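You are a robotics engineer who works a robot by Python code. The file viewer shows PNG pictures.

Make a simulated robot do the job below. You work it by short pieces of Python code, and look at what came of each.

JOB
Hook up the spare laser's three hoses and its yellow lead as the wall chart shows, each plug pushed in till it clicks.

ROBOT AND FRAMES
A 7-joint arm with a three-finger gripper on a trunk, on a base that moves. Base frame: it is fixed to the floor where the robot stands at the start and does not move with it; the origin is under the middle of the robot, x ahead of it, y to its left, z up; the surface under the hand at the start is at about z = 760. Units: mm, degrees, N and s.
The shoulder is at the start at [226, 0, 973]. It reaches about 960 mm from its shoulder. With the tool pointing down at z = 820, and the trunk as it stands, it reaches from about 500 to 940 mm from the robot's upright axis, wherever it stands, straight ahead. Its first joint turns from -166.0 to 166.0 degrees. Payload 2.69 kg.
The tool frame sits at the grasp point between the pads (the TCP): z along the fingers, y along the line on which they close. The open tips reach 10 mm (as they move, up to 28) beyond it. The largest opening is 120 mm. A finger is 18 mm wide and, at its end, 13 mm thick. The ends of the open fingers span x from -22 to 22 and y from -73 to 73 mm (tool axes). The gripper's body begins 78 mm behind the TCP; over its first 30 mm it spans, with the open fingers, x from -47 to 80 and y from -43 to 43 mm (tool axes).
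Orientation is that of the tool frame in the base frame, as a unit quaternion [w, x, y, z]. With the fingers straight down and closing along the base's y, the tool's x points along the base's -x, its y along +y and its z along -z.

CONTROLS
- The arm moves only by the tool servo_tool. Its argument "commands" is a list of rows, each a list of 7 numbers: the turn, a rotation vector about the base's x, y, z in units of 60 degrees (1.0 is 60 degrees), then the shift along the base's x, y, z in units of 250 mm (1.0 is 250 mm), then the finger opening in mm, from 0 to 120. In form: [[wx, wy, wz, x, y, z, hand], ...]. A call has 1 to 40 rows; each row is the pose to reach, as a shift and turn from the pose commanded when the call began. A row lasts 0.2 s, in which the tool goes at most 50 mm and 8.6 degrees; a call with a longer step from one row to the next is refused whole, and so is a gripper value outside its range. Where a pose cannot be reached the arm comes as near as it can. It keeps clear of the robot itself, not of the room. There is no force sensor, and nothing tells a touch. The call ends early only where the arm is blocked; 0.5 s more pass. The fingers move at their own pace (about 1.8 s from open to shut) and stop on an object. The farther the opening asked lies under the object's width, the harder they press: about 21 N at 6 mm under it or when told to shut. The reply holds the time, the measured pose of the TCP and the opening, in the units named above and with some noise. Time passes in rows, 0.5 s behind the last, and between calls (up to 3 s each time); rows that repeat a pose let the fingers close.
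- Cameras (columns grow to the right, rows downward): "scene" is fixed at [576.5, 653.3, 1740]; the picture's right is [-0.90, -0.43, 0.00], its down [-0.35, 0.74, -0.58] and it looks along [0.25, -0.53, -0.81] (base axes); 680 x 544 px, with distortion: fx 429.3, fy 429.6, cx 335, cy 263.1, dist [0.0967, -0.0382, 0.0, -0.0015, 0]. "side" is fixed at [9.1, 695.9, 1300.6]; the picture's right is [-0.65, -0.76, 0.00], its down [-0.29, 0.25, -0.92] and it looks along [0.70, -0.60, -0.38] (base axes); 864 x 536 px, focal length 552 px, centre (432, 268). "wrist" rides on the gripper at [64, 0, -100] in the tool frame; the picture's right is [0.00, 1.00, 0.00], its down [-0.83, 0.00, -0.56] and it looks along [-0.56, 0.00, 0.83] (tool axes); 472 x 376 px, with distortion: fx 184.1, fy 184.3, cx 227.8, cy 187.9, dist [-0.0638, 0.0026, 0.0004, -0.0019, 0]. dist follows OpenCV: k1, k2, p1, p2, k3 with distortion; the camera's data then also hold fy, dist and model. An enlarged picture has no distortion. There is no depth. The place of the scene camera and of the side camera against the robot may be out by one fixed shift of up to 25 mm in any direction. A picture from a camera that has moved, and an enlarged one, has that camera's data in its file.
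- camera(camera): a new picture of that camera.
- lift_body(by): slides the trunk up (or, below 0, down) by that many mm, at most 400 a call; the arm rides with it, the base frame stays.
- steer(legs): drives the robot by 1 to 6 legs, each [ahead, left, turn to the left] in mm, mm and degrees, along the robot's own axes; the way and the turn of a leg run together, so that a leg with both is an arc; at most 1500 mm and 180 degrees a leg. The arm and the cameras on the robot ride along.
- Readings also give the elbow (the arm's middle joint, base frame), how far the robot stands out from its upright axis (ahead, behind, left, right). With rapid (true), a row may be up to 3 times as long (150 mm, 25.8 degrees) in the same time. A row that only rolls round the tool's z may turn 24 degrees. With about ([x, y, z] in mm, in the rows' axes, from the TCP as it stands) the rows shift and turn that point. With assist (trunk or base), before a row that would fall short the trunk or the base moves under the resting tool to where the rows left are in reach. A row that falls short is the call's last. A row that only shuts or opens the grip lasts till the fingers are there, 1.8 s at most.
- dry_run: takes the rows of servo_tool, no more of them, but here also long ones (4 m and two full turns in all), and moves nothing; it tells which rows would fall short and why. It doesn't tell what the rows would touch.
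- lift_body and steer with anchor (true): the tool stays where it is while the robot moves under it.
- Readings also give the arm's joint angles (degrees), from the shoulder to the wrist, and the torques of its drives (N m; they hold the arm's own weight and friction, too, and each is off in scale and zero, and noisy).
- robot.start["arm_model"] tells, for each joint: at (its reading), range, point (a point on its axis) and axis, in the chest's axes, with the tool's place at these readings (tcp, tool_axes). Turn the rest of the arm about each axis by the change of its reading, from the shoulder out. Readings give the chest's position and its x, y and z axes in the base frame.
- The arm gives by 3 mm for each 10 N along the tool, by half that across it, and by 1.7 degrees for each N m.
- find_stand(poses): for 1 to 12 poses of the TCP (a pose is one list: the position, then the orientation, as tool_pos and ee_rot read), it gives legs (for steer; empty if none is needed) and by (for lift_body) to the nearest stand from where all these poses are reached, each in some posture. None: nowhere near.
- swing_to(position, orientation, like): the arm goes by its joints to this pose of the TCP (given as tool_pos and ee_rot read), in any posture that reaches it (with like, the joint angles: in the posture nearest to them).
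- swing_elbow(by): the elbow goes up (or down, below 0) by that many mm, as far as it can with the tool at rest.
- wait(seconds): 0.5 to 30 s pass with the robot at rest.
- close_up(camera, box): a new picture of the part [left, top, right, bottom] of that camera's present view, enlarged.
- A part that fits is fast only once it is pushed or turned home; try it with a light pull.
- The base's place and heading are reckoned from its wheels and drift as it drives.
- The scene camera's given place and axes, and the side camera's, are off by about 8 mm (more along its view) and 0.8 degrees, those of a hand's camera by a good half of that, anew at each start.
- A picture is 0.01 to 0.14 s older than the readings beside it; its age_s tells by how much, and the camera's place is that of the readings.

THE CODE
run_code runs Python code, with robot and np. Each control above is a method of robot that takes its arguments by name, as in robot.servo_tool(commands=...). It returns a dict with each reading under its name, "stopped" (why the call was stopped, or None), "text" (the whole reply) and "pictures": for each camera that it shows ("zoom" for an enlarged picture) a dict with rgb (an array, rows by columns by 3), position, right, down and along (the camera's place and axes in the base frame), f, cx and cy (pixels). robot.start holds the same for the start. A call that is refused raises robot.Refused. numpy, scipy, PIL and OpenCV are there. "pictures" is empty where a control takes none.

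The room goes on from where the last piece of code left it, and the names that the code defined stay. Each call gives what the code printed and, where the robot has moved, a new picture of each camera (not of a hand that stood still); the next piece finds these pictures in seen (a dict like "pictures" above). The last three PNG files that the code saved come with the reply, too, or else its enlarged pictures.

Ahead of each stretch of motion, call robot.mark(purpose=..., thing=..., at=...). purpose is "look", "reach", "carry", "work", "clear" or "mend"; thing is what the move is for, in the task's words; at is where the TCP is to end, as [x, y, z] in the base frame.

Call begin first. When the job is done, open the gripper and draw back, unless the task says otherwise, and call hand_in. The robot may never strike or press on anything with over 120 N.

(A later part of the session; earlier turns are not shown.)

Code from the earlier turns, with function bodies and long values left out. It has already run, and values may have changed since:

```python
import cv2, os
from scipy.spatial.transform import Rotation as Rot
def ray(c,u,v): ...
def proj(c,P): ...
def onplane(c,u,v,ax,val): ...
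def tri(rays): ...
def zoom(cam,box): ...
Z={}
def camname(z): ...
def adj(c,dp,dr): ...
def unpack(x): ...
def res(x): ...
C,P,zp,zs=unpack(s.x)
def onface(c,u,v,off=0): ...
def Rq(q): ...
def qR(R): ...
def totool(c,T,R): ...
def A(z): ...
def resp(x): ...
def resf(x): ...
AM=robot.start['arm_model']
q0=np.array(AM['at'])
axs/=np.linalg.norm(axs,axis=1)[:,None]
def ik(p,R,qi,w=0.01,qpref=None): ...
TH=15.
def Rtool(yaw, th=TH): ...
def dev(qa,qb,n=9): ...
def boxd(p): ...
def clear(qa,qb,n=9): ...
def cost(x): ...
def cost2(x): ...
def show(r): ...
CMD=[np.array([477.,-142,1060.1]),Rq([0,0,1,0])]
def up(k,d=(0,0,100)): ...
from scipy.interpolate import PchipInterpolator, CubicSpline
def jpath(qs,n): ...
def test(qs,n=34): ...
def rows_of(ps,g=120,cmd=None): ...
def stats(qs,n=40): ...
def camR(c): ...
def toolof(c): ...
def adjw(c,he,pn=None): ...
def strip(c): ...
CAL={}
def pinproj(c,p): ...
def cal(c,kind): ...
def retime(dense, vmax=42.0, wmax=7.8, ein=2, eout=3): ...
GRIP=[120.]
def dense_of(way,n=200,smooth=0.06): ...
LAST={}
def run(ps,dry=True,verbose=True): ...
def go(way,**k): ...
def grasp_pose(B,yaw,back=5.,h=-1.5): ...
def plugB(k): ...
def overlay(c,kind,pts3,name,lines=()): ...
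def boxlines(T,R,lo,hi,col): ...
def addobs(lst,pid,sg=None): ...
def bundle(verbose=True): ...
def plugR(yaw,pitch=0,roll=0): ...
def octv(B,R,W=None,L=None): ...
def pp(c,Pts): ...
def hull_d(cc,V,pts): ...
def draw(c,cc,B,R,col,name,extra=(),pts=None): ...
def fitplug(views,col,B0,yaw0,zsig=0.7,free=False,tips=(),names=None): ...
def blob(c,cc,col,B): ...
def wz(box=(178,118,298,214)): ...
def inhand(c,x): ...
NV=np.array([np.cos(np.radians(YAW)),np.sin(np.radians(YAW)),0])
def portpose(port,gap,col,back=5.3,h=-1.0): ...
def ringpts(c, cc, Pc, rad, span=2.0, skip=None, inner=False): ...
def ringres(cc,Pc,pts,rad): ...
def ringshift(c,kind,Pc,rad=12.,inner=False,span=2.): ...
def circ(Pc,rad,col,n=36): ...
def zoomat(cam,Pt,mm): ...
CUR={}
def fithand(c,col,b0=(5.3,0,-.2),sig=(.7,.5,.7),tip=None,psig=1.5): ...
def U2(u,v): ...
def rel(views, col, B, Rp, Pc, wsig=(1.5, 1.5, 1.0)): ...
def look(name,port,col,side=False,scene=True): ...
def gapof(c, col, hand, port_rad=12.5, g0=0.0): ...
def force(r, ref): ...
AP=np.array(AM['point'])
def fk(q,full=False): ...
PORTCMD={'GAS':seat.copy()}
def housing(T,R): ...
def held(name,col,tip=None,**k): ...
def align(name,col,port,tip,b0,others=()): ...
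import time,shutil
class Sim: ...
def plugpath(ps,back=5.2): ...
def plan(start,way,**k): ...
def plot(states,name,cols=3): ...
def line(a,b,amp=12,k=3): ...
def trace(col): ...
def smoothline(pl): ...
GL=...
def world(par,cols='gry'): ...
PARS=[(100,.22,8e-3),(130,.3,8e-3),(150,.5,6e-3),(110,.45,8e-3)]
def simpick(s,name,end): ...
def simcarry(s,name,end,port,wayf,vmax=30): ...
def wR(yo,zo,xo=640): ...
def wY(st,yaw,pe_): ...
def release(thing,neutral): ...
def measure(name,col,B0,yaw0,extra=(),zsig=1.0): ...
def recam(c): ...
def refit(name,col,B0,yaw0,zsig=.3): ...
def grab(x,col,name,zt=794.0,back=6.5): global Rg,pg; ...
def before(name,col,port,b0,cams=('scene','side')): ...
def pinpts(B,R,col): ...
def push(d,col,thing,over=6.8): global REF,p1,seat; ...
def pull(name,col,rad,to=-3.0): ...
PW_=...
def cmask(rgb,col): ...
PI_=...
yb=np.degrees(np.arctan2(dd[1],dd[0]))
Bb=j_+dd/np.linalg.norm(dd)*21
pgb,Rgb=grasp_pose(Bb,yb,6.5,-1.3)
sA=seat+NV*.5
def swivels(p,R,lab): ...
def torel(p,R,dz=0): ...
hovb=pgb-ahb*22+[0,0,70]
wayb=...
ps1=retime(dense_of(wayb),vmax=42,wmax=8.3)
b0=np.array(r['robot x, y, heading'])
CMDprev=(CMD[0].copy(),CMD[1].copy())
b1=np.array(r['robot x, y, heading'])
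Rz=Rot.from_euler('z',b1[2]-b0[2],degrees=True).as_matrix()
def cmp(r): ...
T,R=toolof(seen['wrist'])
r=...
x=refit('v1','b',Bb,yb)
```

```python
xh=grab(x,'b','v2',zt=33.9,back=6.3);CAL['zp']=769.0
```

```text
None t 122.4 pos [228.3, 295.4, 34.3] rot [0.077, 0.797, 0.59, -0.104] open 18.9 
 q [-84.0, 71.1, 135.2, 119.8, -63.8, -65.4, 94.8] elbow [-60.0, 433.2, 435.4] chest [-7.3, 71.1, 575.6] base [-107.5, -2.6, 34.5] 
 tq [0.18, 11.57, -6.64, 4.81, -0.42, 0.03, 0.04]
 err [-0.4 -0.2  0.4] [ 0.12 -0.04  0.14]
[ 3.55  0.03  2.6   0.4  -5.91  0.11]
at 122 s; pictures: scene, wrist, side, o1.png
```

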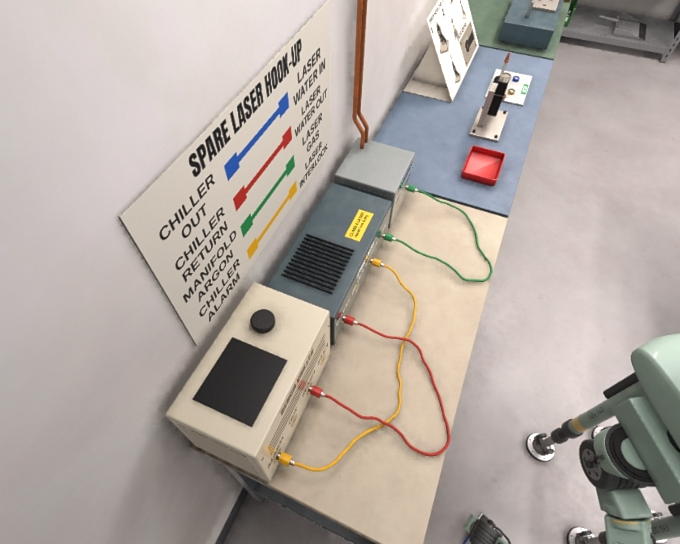

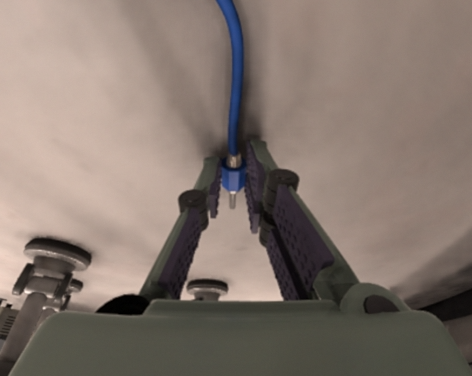

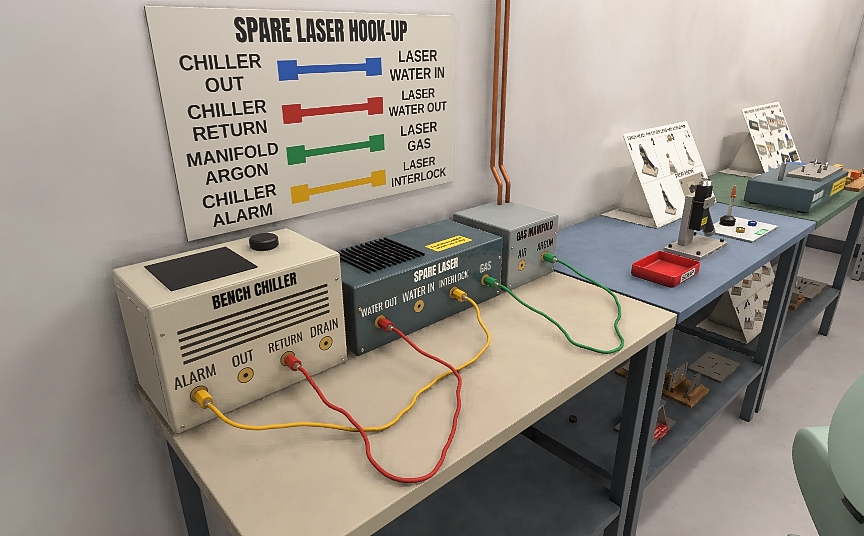

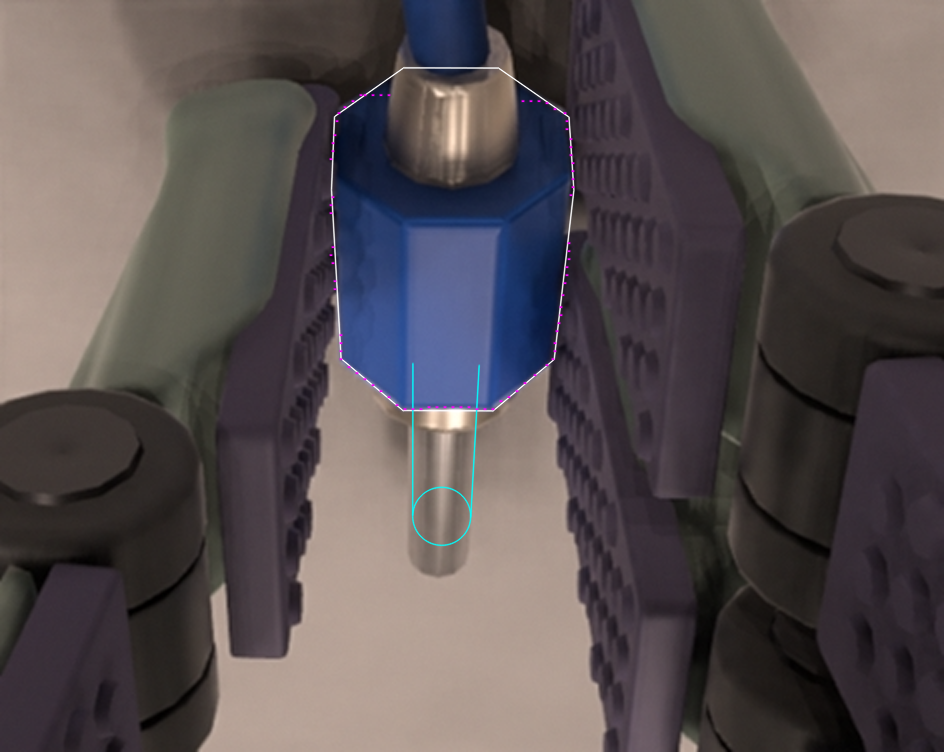

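```python
print(fithand(Z['w_v2'],'b',b0=(5.5,0,.8),tip=U2(438,547))[0],fithand(Z['w_h2'],'g',b0=(5.5,0,.8),tip=U2(446,672))[0])
CH=[np.array([-6.6,71.3,973.5]),Rot.from_euler('z',34.55,degrees=True).as_matrix()]
def fk(q,full=False):
    R=CH[1].copy();t=CH[0].copy();J=[]
    for i in range(7):
        J.append(R@AP[i]+t)
        Ri=Rot.from_rotvec(axs[i]*np.radians(q[i]-q0[i])).as_matrix()
        t=t+R@(AP[i]-Ri@AP[i]);R=R@Ri
    p=R@np.array(AM['tcp'])+t;Rt=R@np.array(AM['tool_axes']).T
    return (p,Rt,J) if full else (p,Rt)
qn=np.array(LAST['r']['joint angles']);print(fk(qn)[0],CMD[0]+[0,0,400])
def Rp_(yaw,pitch): return Rtool(yaw,TH+pitch)
def track(ps,q,every=3):
    for i,w in enumerate(ps):
        q,e=ik(w[0],w[1],q)
        if i%every==0 or i==len(ps)-1:print(i,w[0].round(0),q.round(0),round(e,1),'elbow',fk(q,True)[2][3].round(0),'wrist',fk(q,True)[2][5].round(0))
    return q
st=(CMD[0]+[0,0,400],CMD[1])
def dense_rot(way,start,n=300):
    # way: (position, yaw, pitch)
    W=[start]+list(way);p=np.array([w[0] for w in W],float);a=np.array([w[1:3] for w in W],float)
    d=np.r_[0,np.cumsum(np.linalg.norm(np.diff(p,axis=0),axis=1)**.8+np.linalg.norm(np.diff(a,axis=0),axis=1)**.8)];t=np.linspace(0,d[-1],n)
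    return [(pp_,Rp_(*aa),6.) for pp_,aa in zip(PchipInterpolator(d,p)(t),PchipInterpolator(d,a)(t))]
y_now=np.degrees(np.arctan2((CMD[1]@Rtool(0).T)[1,0],(CMD[1]@Rtool(0).T)[0,0]));print(y_now)
upw=[([290,345,760],-55,8),([350,390,1100],10,38),([385,370,1420],28,68),([440,280,1535],25,76),([585,-50,1535],5,78)]
psu=retime(dense_rot(upw,(st[0],y_now,0)),vmax=42);print(len(psu));qtop=track(psu,qn)
dnw=[([590,60,1380],25,62),([600,250,1150],45,35),([620,440,950],48,10),([660,455,880],15,2),([693,433,840],1.6,0)]
psd=retime(dense_rot(dnw,upw[-1]),vmax=34);print(len(psd));track(psd,qtop)
```

```text
[ 4.83  0.09  1.13 -0.03 -0.36 -0.05] [ 4.98  0.01  0.88 -0.07  0.13  0.18]
[228.53 294.92 432.41] [228.72 295.6  433.9 ]
-107.11489846041438
41
0 [231. 298. 447.] [-85.  72. 134. 121. -65. -66.  93.] 0.0 elbow [-65. 433. 840.] wrist [247. 357. 675.]
3 [252. 314. 554.] [-89.  78. 120. 131. -77. -73.  80.] 0.0 elbow [-93. 434. 880.] wrist [251. 381. 779.]
6 [274. 333. 674.] [-93.  83. 102. 136. -94. -77.  63.] 0.0 elbow [-113.  432.  923.] wrist [247. 407. 895.]
9 [296. 350. 793.] [ -95.   89.   83.  136. -111.  -78.   44.] 0.0 elbow [-128.  427.  968.] wrist [ 232.  424. 1007.]
12 [315. 367. 892.] [ -99.   93.   70.  134. -120.  -73.   25.] 0.0 elbow [-147.  411. 1005.] wrist [ 204.  424. 1091.]
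15 [332. 382. 988.] [-103.   99.   58.  134. -123.  -64.    4.] 0.0 elbow [-166.  387. 1048.] wrist [ 177.  400. 1163.]
18 [ 351.  390. 1105.] [-107.  108.   45.  130. -122.  -56.  -16.] 0.0 elbow [-171.  354. 1111.] wrist [ 165.  356. 1245.]
21 [ 363.  387. 1228.] [-110.  118.   34.  123. -119.  -52.  -29.] 0.0 elbow [-163.  320. 1166.] wrist [ 162.  314. 1326.]
24 [ 374.  378. 1350.] [-105.  124.   27.  111. -108.  -56.  -41.] 0.0 elbow [-128.  322. 1201.] wrist [ 169.  276. 1403.]
27 [ 398.  353. 1467.] [-68. 124.  20.  96. -79. -83. -43.] 0.0 elbow [  26.  404. 1202.] wrist [ 190.  244. 1483.]
30 [ 445.  270. 1535.] [ -10.  124.   12.   85.  -28. -111.  -22.] 0.0 elbow [ 279.  320. 1203.] wrist [ 231.  172. 1530.]
33 [ 499.  159. 1535.] [  10.  124.   19.   82.  -17. -110.  -23.] 0.0 elbow [ 334.  236. 1203.] wrist [ 276.   84. 1525.]
36 [ 547.   45. 1535.] [  25.  124.   26.   75.  -12. -104.  -26.] 0.0 elbow [ 355.  158. 1201.] wrist [ 316.   -1. 1523.]
39 [ 581.  -40. 1535.] [ 37. 124.  31.  66.  -9. -97. -27.] 0.0 elbow [ 356.   99. 1200.] wrist [ 347.  -64. 1523.]
40 [ 585.  -50. 1535.] [ 38. 124.  32.  65.  -8. -96. -27.] 0.0 elbow [ 356.   92. 1200.] wrist [ 351.  -71. 1523.]
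32
0 [ 585.  -44. 1526.] [ 37. 123.  32.  66.  -8. -98. -28.] 0.0 elbow [ 359.   96. 1196.] wrist [ 351.  -70. 1517.]
3 [ 587.    7. 1453.] [  32.  117.   32.   77.   -5. -112.  -30.] 0.0 elbow [ 383.  125. 1164.] wrist [ 363.  -60. 1474.]
6 [ 590.   66. 1372.] [   6.  124.   47.   87.  -40. -115.  -56.] 2.1 elbow [ 338.  242. 1195.] wrist [ 384.  -31. 1427.]
9 [ 593.  128. 1294.] [  -8.  124.   52.   94.  -55. -115.  -69.] 5.3 elbow [ 305.  301. 1193.] wrist [ 411.   11. 1382.]
12 [ 596.  192. 1217.] [ -17.  122.   57.   98.  -65. -115.  -78.] 0.0 elbow [ 284.  340. 1180.] wrist [ 447.   60. 1341.]
15 [ 601.  258. 1142.] [ -23.  113.   58.  101.  -68. -114.  -79.] 0.0 elbow [ 274.  385. 1134.] wrist [ 475.  132. 1296.]
18 [ 605.  330. 1073.] [ -30.  105.   60.  100.  -69. -110.  -74.] 0.0 elbow [ 253.  423. 1085.] wrist [ 500.  219. 1252.]
21 [ 611.  403. 1005.] [ -34.   98.   63.   95.  -69. -106.  -66.] 0.0 elbow [ 235.  446. 1041.] wrist [ 528.  312. 1205.]
24 [629. 447. 926.] [ -34.   92.   66.   85.  -71. -101.  -53.] 0.0 elbow [ 238.  450. 1000.] wrist [ 563.  388. 1145.]
27 [653. 455. 890.] [-32.  89.  67.  76. -75. -96. -26.] 0.0 elbow [249. 445. 982.] wrist [ 586.  431. 1114.]
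30 [688. 438. 845.] [-26.  87.  69.  67. -77. -93.  -7.] 0.0 elbow [281. 426. 968.] wrist [ 627.  434. 1072.]
31 [693. 433. 840.] [-25.  87.  69.  67. -77. -93.  -6.] 0.0 elbow [285. 423. 966.] wrist [ 632.  431. 1067.]
at 122 s; pictures: none, as the robot has not moved
```

```python
RL=[[738,362,814],[680,362,800],[610,372,772],[540,380,766],[490,340,765],[495,260,765],[560,185,768],[640,170,790],[744,174,814]]
YL=[[735,505,814],[685,495,805],[645,440,780],[605,340,764],[610,230,764],[612,100,765],[645,20,785],[700,-10,806],[749,-14,814]]
def worldb(par,A,yaw,pitch):
    a=plugR(yaw,pitch)[:,0];j=np.array(A)-a*21.6
    BLn=[j,j-a*40+[0,0,-5]]+[j-a*50+[0,0,-z] for z in (150,300,450,600)]
    s=Sim({'g':GL,'r':RL,'y':YL,'b':BLn},*par,L=655)
    for k,(p1_,p2_) in dict(g=('GAS','ARGON'),r=('RETURN','WOUT'),y=('ALARM','INTER')).items():s.clamp(k,0,P[p1_]-NV*17,NV);s.clamp(k,1,P[p2_]-NV*17,NV)
    s.clamp('b',0,A,a)
    for k in range(12):s.rest(.08);s.v[:]=0
    return s
def laydown(par,way,start):
    ps=retime(dense_rot(way,start),vmax=30,wmax=6);pth=plugpath(ps)
    s=worldb(par,plugpath([(np.array(start[0],float),Rp_(*start[1:]),0)])[0][0],*start[1:]);h=s.x[-1,-1].copy();out=[]
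    n=len(pth);s.carry('b',0,pth[:n//2]);out.append(s.x.copy());s.carry('b',0,pth[n//2:]);s.rest(.3);out.append(s.x.copy())
    print(par,'hang',h.round(0),'B',s.plug('b',1),'min x',s.x[-1,:,0].min().round());return s,out
dn1=[([590,70,1380],5,72),([600,260,1150],25,48),([620,440,960],40,15),([660,455,885],15,2),([693,433,840],1.6,0)]
states=[];t0=time.time()
for par in PARS[:2]+PARS[3:]:
    s,o=laydown(par,dn1,([590,-40,1535],0,80));states+=[(str(par),s.names,o[0]),('end',s.names,o[1])]
plot(states,'sim.png',2);print(time.time()-t0)
```

```text
(100, 0.22, 0.008) hang [606. -40. 820.] B (array([621.15, -38.37, 768.96]), array([ 0.67, -0.74,  0.07])) min x 455.0
(130, 0.3, 0.008) hang [605. -40. 821.] B (array([617.59, -36.  , 768.95]), array([ 0.69, -0.72,  0.07])) min x 453.0
(110, 0.45, 0.008) hang [606. -40. 820.] B (array([605.46,  -6.49, 768.96]), array([ 0.42, -0.9 ,  0.07])) min x 453.0
50.04434370994568
at 122 s; pictures: sim.png
```

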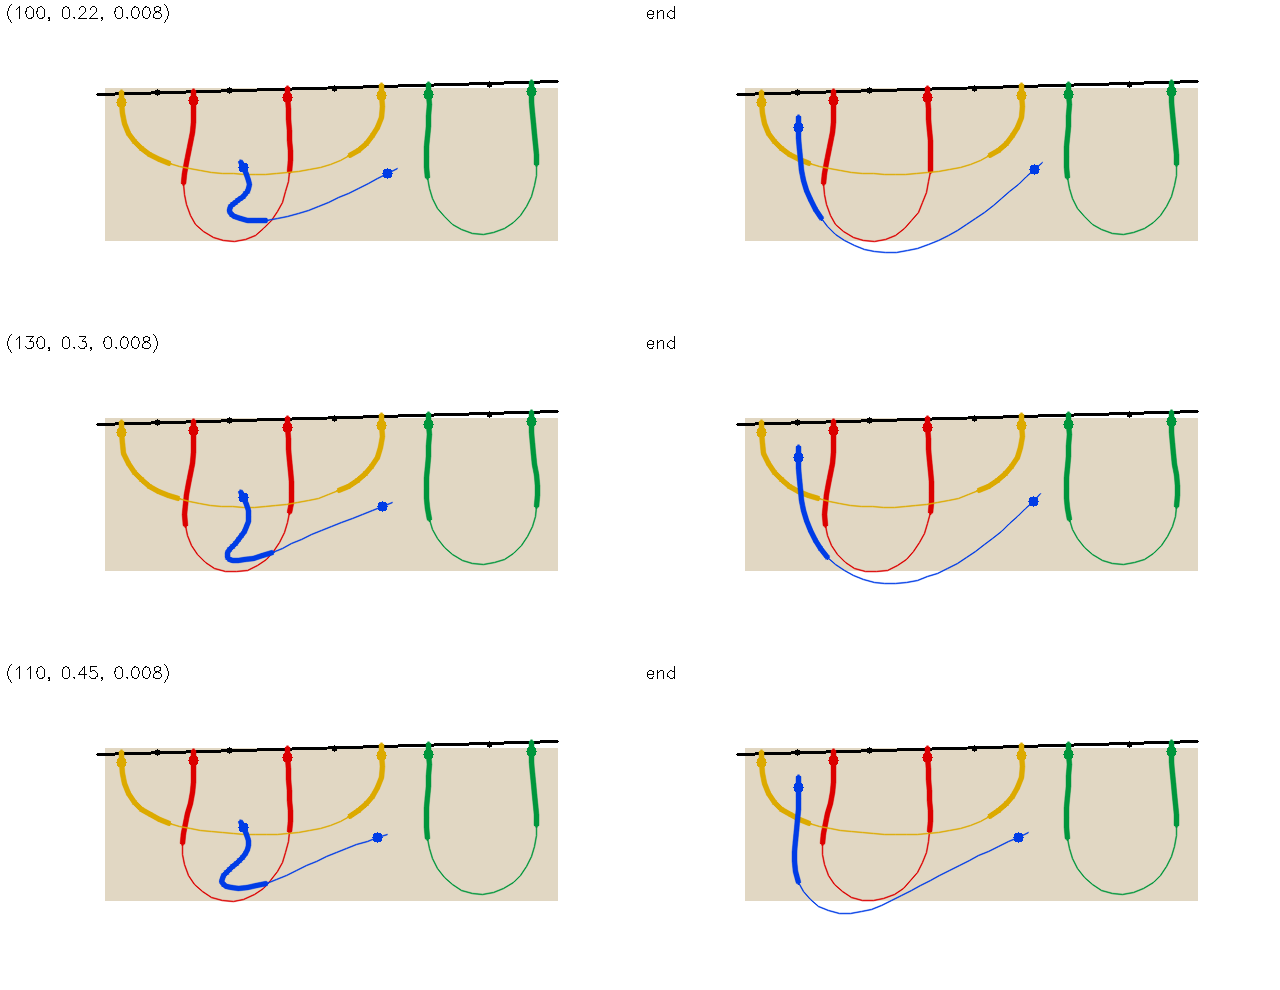

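```python
robot.mark(purpose='mend',thing='lift the blue hose from the floor back onto the bench',at=[585,-55,1530])
r=robot.lift_body(by=400);CMD[0]=CMD[0]+[0,0,400];cmp(r);print(r['trunk travel left (down, up)'])
if not r['stopped']:
    r=robot.lift_body(by=55);CMD[0]=CMD[0]+[0,0,55];cmp(r);show(r);LAST['r']=r
CH[0]=np.array([-6.6,71.3,1028.5]);qn=np.array(r['joint angles'])
upw=[([290,345,800],-55,8),([355,380,1130],0,38),([400,345,1410],18,68),([455,250,1525],12,80),([580,-55,1530],-5,82)]
psu=retime(dense_rot(upw,(CMD[0],y_now,0)),vmax=42);print(len(psu));qtop=track(psu,qn,4)
print(robot.dry_run(commands=rows_of(psu[-40:]))['text'])
Z['w_x1']=wz((186,148,286,228));draw(Z['w_x1'],None,None,None,'b','o1.png')
```

```text
meas-cmd [-0.4 -0.5  0.4] [ 0.12 -0.04  0.14]
[-551.0, 62.0]
meas-cmd [-0.9 -0.6 -1.1] [0.04 0.04 0.04]
None t 129.3 pos [227.8, 295.0, 487.8] rot [0.077, 0.797, 0.589, -0.105] open 18.9 
 q [-83.8, 71.3, 135.2, 119.9, -64.0, -65.3, 94.8] elbow [-60.0, 432.0, 888.2] chest [-6.6, 71.0, 1028.3] base [-107.5, -2.6, 34.5] 
 tq [-0.67, 12.09, -6.99, 5.17, -0.46, -0.05, -0.02]
38
0 [231. 298. 502.] [-85.  72. 134. 121. -65. -66.  93.] 0.0 elbow [-65. 433. 895.] wrist [247. 357. 729.]
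4 [260. 323. 648.] [-91.  79. 114. 133. -83. -74.  73.] 0.0 elbow [-103.  432.  949.] wrist [248. 393. 872.]
8 [291. 346. 807.] [ -95.   86.   89.  136. -105.  -77.   48.] 0.0 elbow [-125.  428. 1005.] wrist [ 236.  421. 1024.]
12 [322. 367. 957.] [ -99.   92.   68.  134. -120.  -72.   23.] 0.0 elbow [-148.  411. 1055.] wrist [ 201.  425. 1150.]
16 [ 352.  380. 1112.] [-103.  101.   51.  132. -124.  -59.   -3.] 0.0 elbow [-164.  383. 1118.] wrist [ 168.  386. 1260.]
20 [ 375.  370. 1274.] [-107.  114.   36.  125. -120.  -48.  -24.] 0.0 elbow [-161.  342. 1199.] wrist [ 162.  325. 1362.]
24 [ 406.  338. 1431.] [-101.  124.   27.  113. -104.  -46.  -43.] 0.0 elbow [-113.  336. 1256.] wrist [ 183.  266. 1451.]
28 [ 465.  230. 1526.] [-55. 124.  24. 103. -72. -72. -52.] 0.0 elbow [  92.  408. 1257.] wrist [ 235.  186. 1504.]
32 [ 529.   79. 1529.] [-16. 124.  31.  98. -51. -87. -52.] 0.0 elbow [ 270.  333. 1255.] wrist [ 296.   70. 1502.]
36 [ 576.  -45. 1530.] [  8. 124.  41.  88. -39. -86. -50.] 0.0 elbow [ 340.  235. 1252.] wrist [ 344.  -27. 1501.]
37 [ 580.  -55. 1530.] [  9. 124.  42.  87. -39. -85. -50.] 0.0 elbow [ 343.  227. 1252.] wrist [ 347.  -35. 1501.]
every row is in reach
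at 130 s; pictures: scene, wrist, side, o1.png
```

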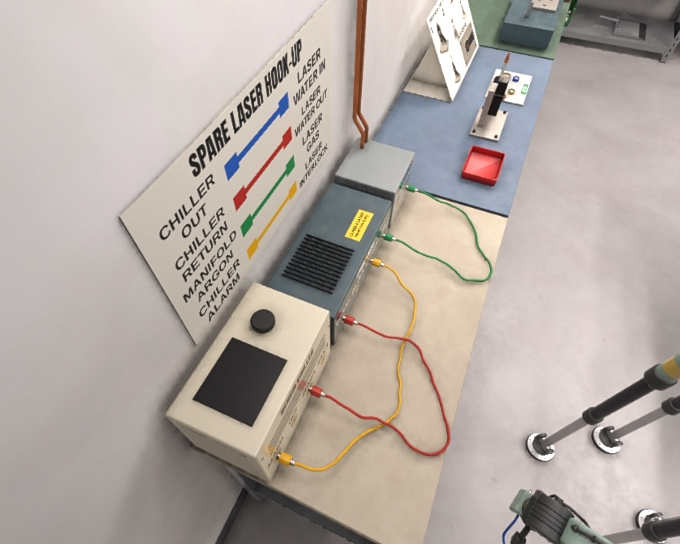

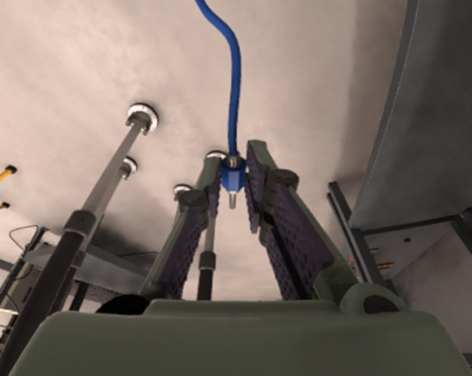

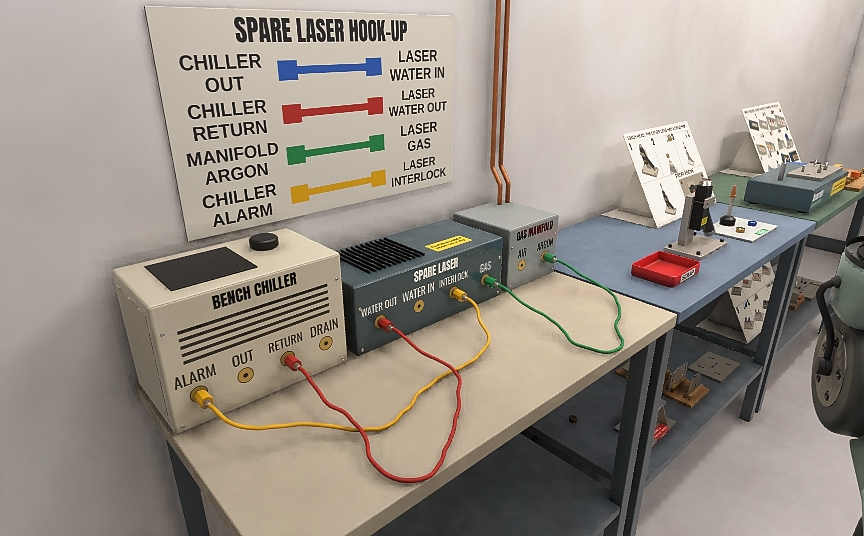

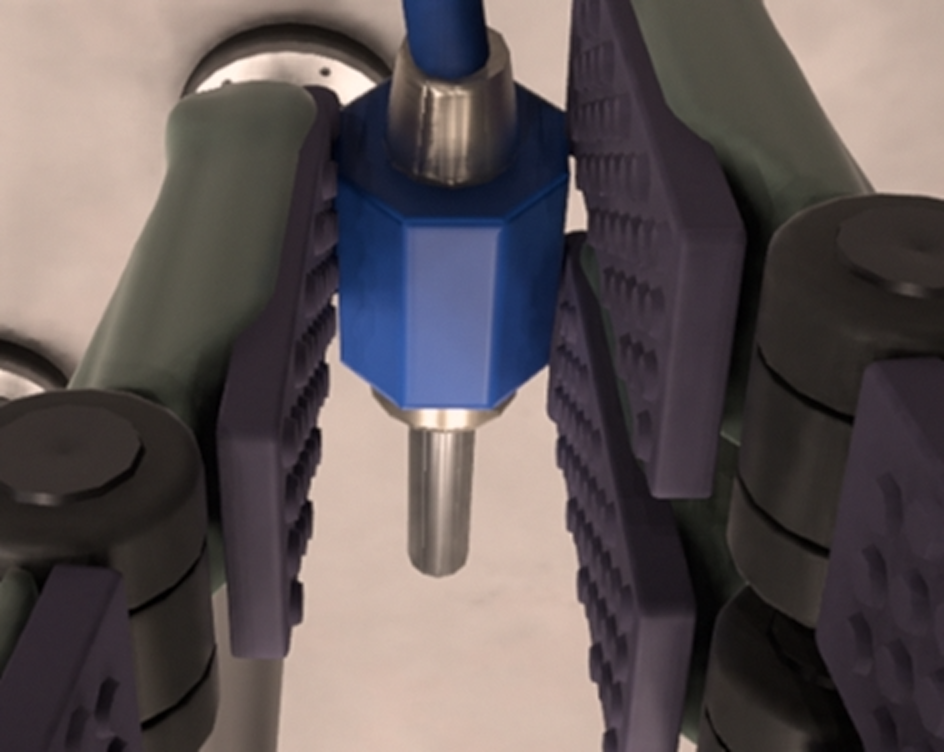

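```python
upw=[([285,345,800],-55,8),([345,380,1130],0,38),([385,355,1400],18,68),([425,300,1525],14,80)]
psu=retime(dense_rot(upw,(CMD[0],y_now,0)),vmax=38,eout=5);print(len(psu))
r=run(psu)
```

```text
32
None t 136.7 pos [423.8, 299.5, 1525.2] rot [0.732, -0.082, 0.671, 0.09] open 18.9 
 q [-64.4, 119.2, 20.5, 102.9, -77.6, -70.0, -45.1] elbow [42.3, 426.8, 1232.9] chest [-6.7, 70.9, 1028.5] base [-107.5, -2.6, 34.5] 
 tq [-0.25, 10.05, -5.06, -5.41, 1.26, 1.43, 0.04]
 err [-1.2 -0.5  0.2] [ 0.04  0.03 -0.02]
at 137 s; pictures: scene, wrist, side
```

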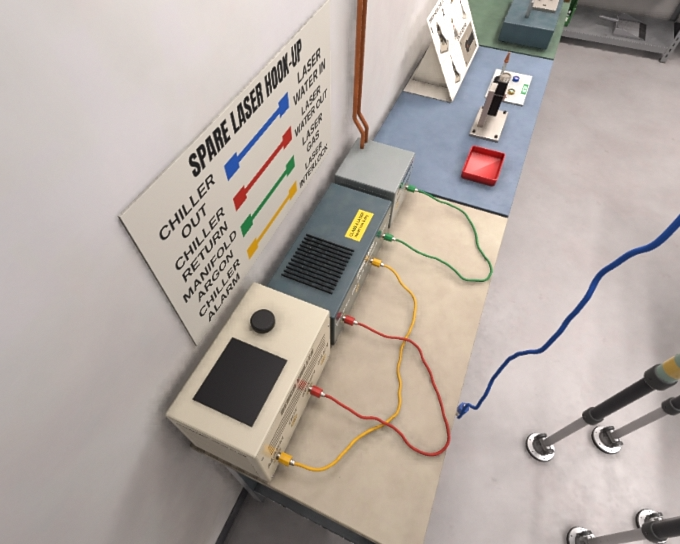

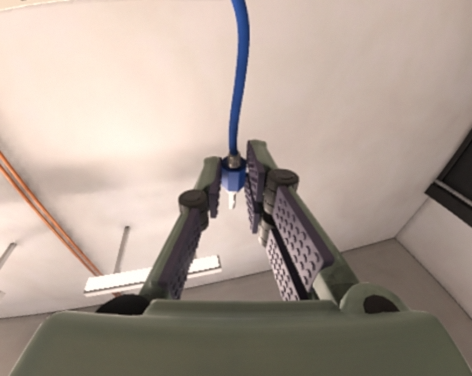

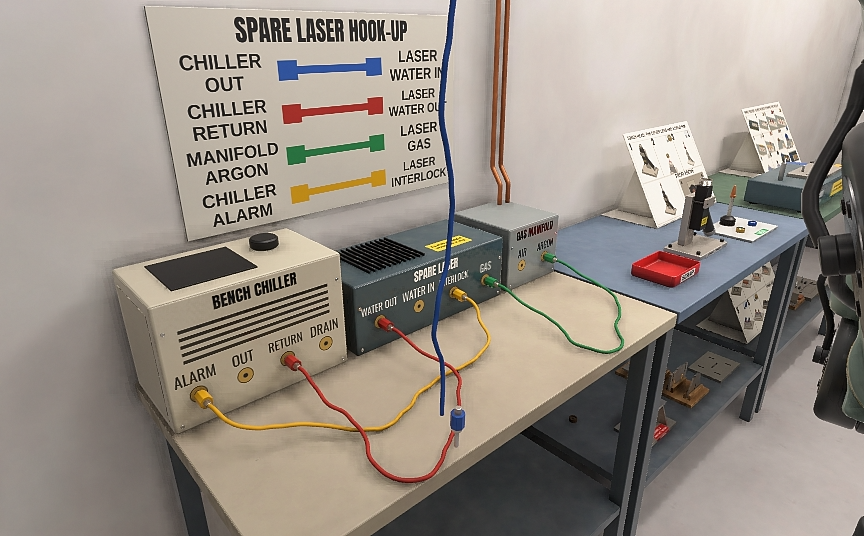

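```python
cs1=robot.camera(camera='side')['pictures']['side'];cs2=robot.camera(camera='scene')['pictures']['scene']
Z['s_y1']=zoom('side',[370,350,570,474]);Z['sc_y1']=zoom('scene',[420,350,540,446])
```

```text
at 142 s; pictures: 331_zoom.png, 332_zoom.png
```

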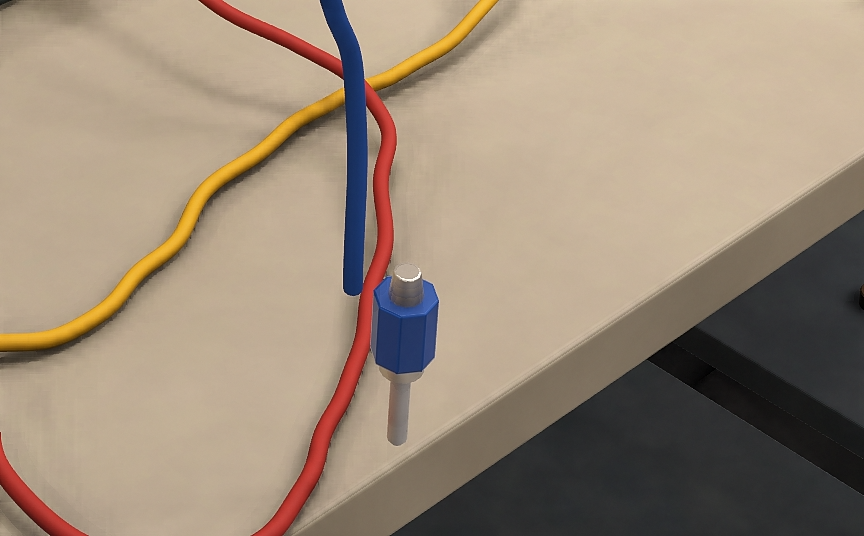

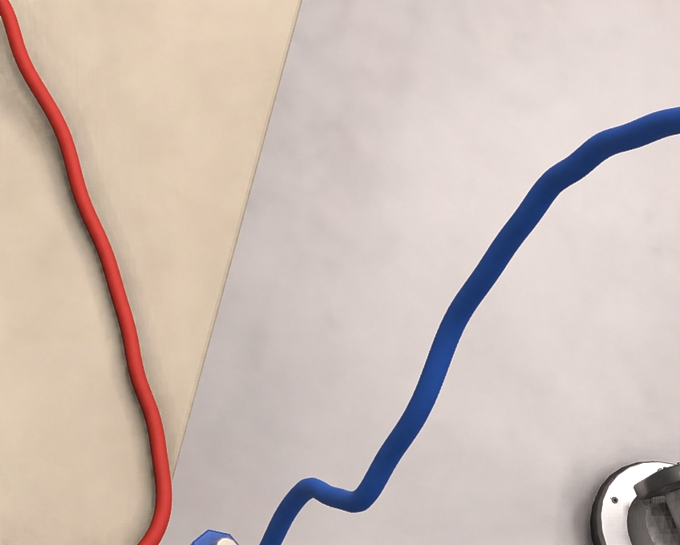

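```python
def bplug(c,box):
    m=cmask(c['rgb'],'b');mm=np.zeros_like(m);mm[box[1]:box[3],box[0]:box[2]]=m[box[1]:box[3],box[0]:box[2]]
    dt=cv2.distanceTransform(mm,cv2.DIST_L2,3);k=dt>=dt.max()*.8;vs,us=np.nonzero(k);return np.array([us.mean(),vs.mean()]),dt.max()
for i in range(8):
    r=robot.wait(seconds=.5) if i%2==0 else None
    a=robot.camera(camera='side');b=robot.camera(camera='scene');ca,cb_=a['pictures']['side'],b['pictures']['scene']
    ua,ma=bplug(ca,(350,370,580,470));ub,mb=bplug(cb_,(420,380,490,490))
    p,e=tri([ray(cal(ca,'side'),*ua),ray(cal(cb_,'scene'),*ub)]);print(r['time_s'] if r else '',ua,ub,p.round(0),np.round(e,0))
```

```text
145.8 [457.1  433.38] [459.67 448.33] [444. 326. 838.] [24. 24.]
 [466. 454.] [474.6 419.4] [439. 275. 799.] [8. 8.]
148.4 [475.  445.5] [469.25 422.25] [442. 272. 801.] [5. 5.]
 [430.06 449.65] [477.67 440.33] [434. 335. 846.] [13. 13.]
151.0 [434.18 451.18] [480.17 433.33] [434. 323. 841.] [18. 18.]
 [457.5 439. ] [460.12 438.62] [450. 310. 821.] [16. 16.]
153.6 [457.16 441.88] [467.   435.43] [443. 306. 824.] [7. 7.]
 [451.2 446.8] [469.75 435.  ] [441. 310. 823.] [0. 0.]
at 155 s; pictures: scene, wrist, side
```

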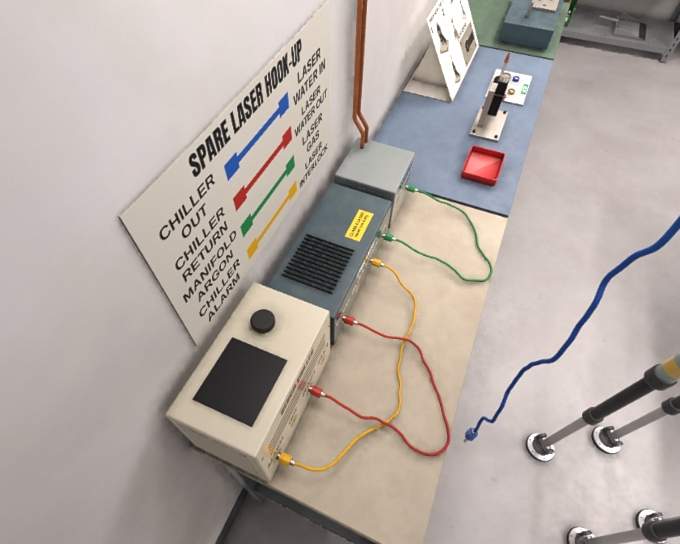

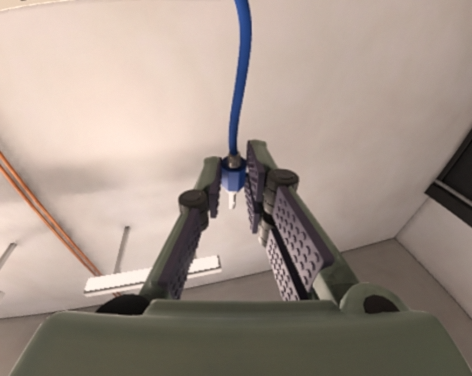

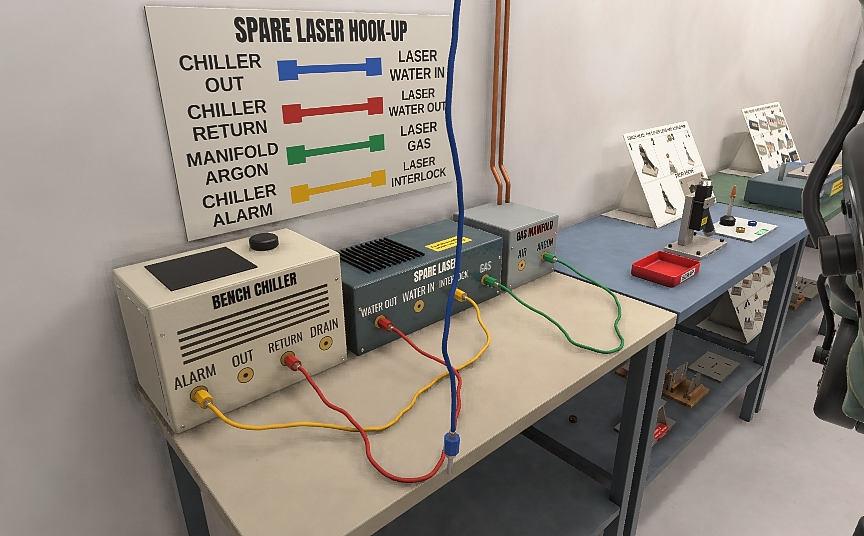

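```python
cs_=cal(seen['scene'],'scene');print('green',[onplane(cs_,*uv,2,z).round(0) for uv,z in [((430,252),790),((445,261),778),((460,274),766),((480,281),764)]])
print('yellow',[onplane(cs_,*uv,2,z).round(0) for uv,z in [((400,280),800),((414,300),778),((410,330),765)]])
topA=([566,-74,1532],-3,82)
dn1=[([572,-45,1470],0,80),([590,70,1335],8,72),([625,250,1130],25,52),([660,405,950],30,20),([680,438,880],12,5),([690,433,840],1.6,0)]
psd=retime(dense_rot(dn1,topA),vmax=30,wmax=6);print(len(psd))
qn=np.array(LAST['r']['joint angles']);qt_=track(retime(dense_rot([([440,130,1532],5,82),topA],([425,300,1525],14,80))),qn,5);track(psd,qt_,4)
states=[]
for par in PARS[:2]+PARS[3:]:
    s,o=laydown(par,[(np.array(w[0])-[0,0,25*(w[0][2]>1200)],w[1],w[2]) for w in dn1],(np.array(topA[0])-[0,0,25],*topA[1:]));states+=[(str(par),s.names,o[0]),('end',s.names,o[1])]
plot(states,'sim.png',2)
```

```text
green [array([ 654., -127.,  790.]), array([ 608., -124.,  778.]), array([ 560., -109.,  766.]), array([ 505., -111.,  764.])]
yellow [array([696.,   3., 800.]), array([645.,  31., 778.]), array([626., 109., 765.])]
34
0 [ 425.  287. 1526.] [-64. 120.  20. 103. -78. -70. -46.] 0.0 elbow [  44.  422. 1237.] wrist [ 197.  233. 1504.]
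5 [ 446.  104. 1532.] [-21. 124.  20. 105. -55. -96. -51.] 0.0 elbow [ 244.  352. 1257.] wrist [ 213.   89. 1503.]
10 [ 546.  -52. 1532.] [ 12. 124.  39.  90. -35. -93. -49.] 0.0 elbow [ 346.  216. 1253.] wrist [ 312.  -43. 1503.]
12 [ 566.  -74. 1532.] [ 16. 124.  42.  87. -33. -91. -49.] 0.0 elbow [ 352.  197. 1252.] wrist [ 333.  -62. 1503.]
0 [ 567.  -71. 1523.] [ 15. 123.  42.  88. -33. -92. -50.] 0.0 elbow [ 354.  202. 1247.] wrist [ 333.  -60. 1495.]
4 [ 577.  -16. 1429.] [  6. 113.  42. 105. -32. -99. -55.] 0.0 elbow [ 369.  260. 1194.] wrist [ 342.  -25. 1416.]
8 [ 589.   65. 1341.] [  -3.  103.   41.  117.  -33. -103.  -56.] 0.0 elbow [ 362.  322. 1134.] wrist [ 356.   34. 1352.]
12 [ 603.  143. 1252.] [ -12.   94.   45.  123.  -33. -107.  -57.] 0.0 elbow [ 342.  369. 1075.] wrist [ 380.   82. 1292.]
16 [ 619.  221. 1163.] [ -19.   85.   50.  124.  -32. -108.  -57.] 0.0 elbow [ 312.  402. 1019.] wrist [ 414.  134. 1239.]
20 [ 635.  301. 1075.] [ -26.   77.   52.  119.  -35. -105.  -53.] 0.0 elbow [277. 422. 967.] wrist [ 456.  209. 1197.]
24 [652. 380. 987.] [ -29.   72.   53.  106.  -42. -103.  -45.] 0.0 elbow [258. 427. 938.] wrist [ 514.  301. 1161.]
28 [673. 432. 905.] [ -27.   72.   53.   85.  -53. -100.  -25.] 0.0 elbow [268. 421. 938.] wrist [ 580.  398. 1119.]
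32 [689. 435. 845.] [-23.  73.  56.  70. -59. -98.  -4.] 0.0 elbow [289. 407. 942.] wrist [ 626.  431. 1072.]
33 [690. 433. 840.] [-22.  73.  56.  69. -59. -98.  -2.] 0.0 elbow [291. 405. 942.] wrist [ 629.  431. 1067.]
(100, 0.22, 0.008) hang [584. -75. 793.] B (array([581.35, -80.12, 768.96]), array([ 0.48, -0.87,  0.07])) min x 463.0
(130, 0.3, 0.008) hang [583. -75. 793.] B (array([597.04, -90.43, 768.95]), array([ 0.52, -0.85,  0.06])) min x 470.0
(110, 0.45, 0.008) hang [584. -75. 793.] B (array([585.26, -50.5 , 768.96]), array([ 0.43, -0.9 ,  0.07])) min x 458.0
at 155 s; pictures: sim.png
```

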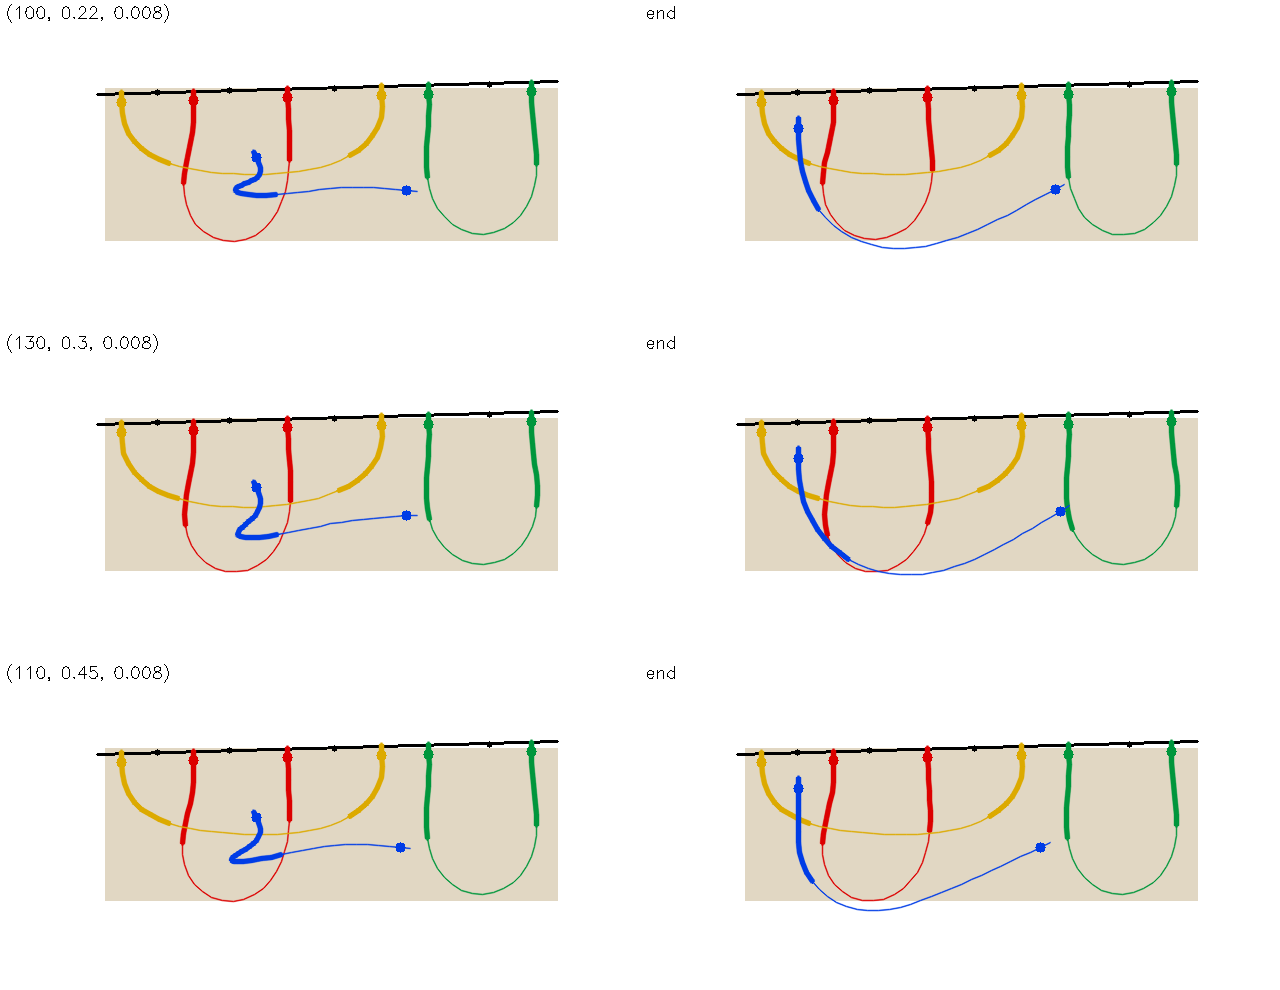

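```python
import inspect
from PIL import Image
for c in ['scene','side','wrist']:
    r=robot.camera(camera=c)
    Image.fromarray(r['pictures'][c]['rgb']).resize((r['pictures'][c]['rgb'].shape[1]*2,r['pictures'][c]['rgb'].shape[0]*2)).save(f'now_{c}.png')
print(r['text'][:1500])
print(CMD[0], GRIP)
```

```text
taken
[ 425.  300. 1525.] [6.0]
at 155 s; pictures: now_scene.png, now_side.png, now_wrist.png
```

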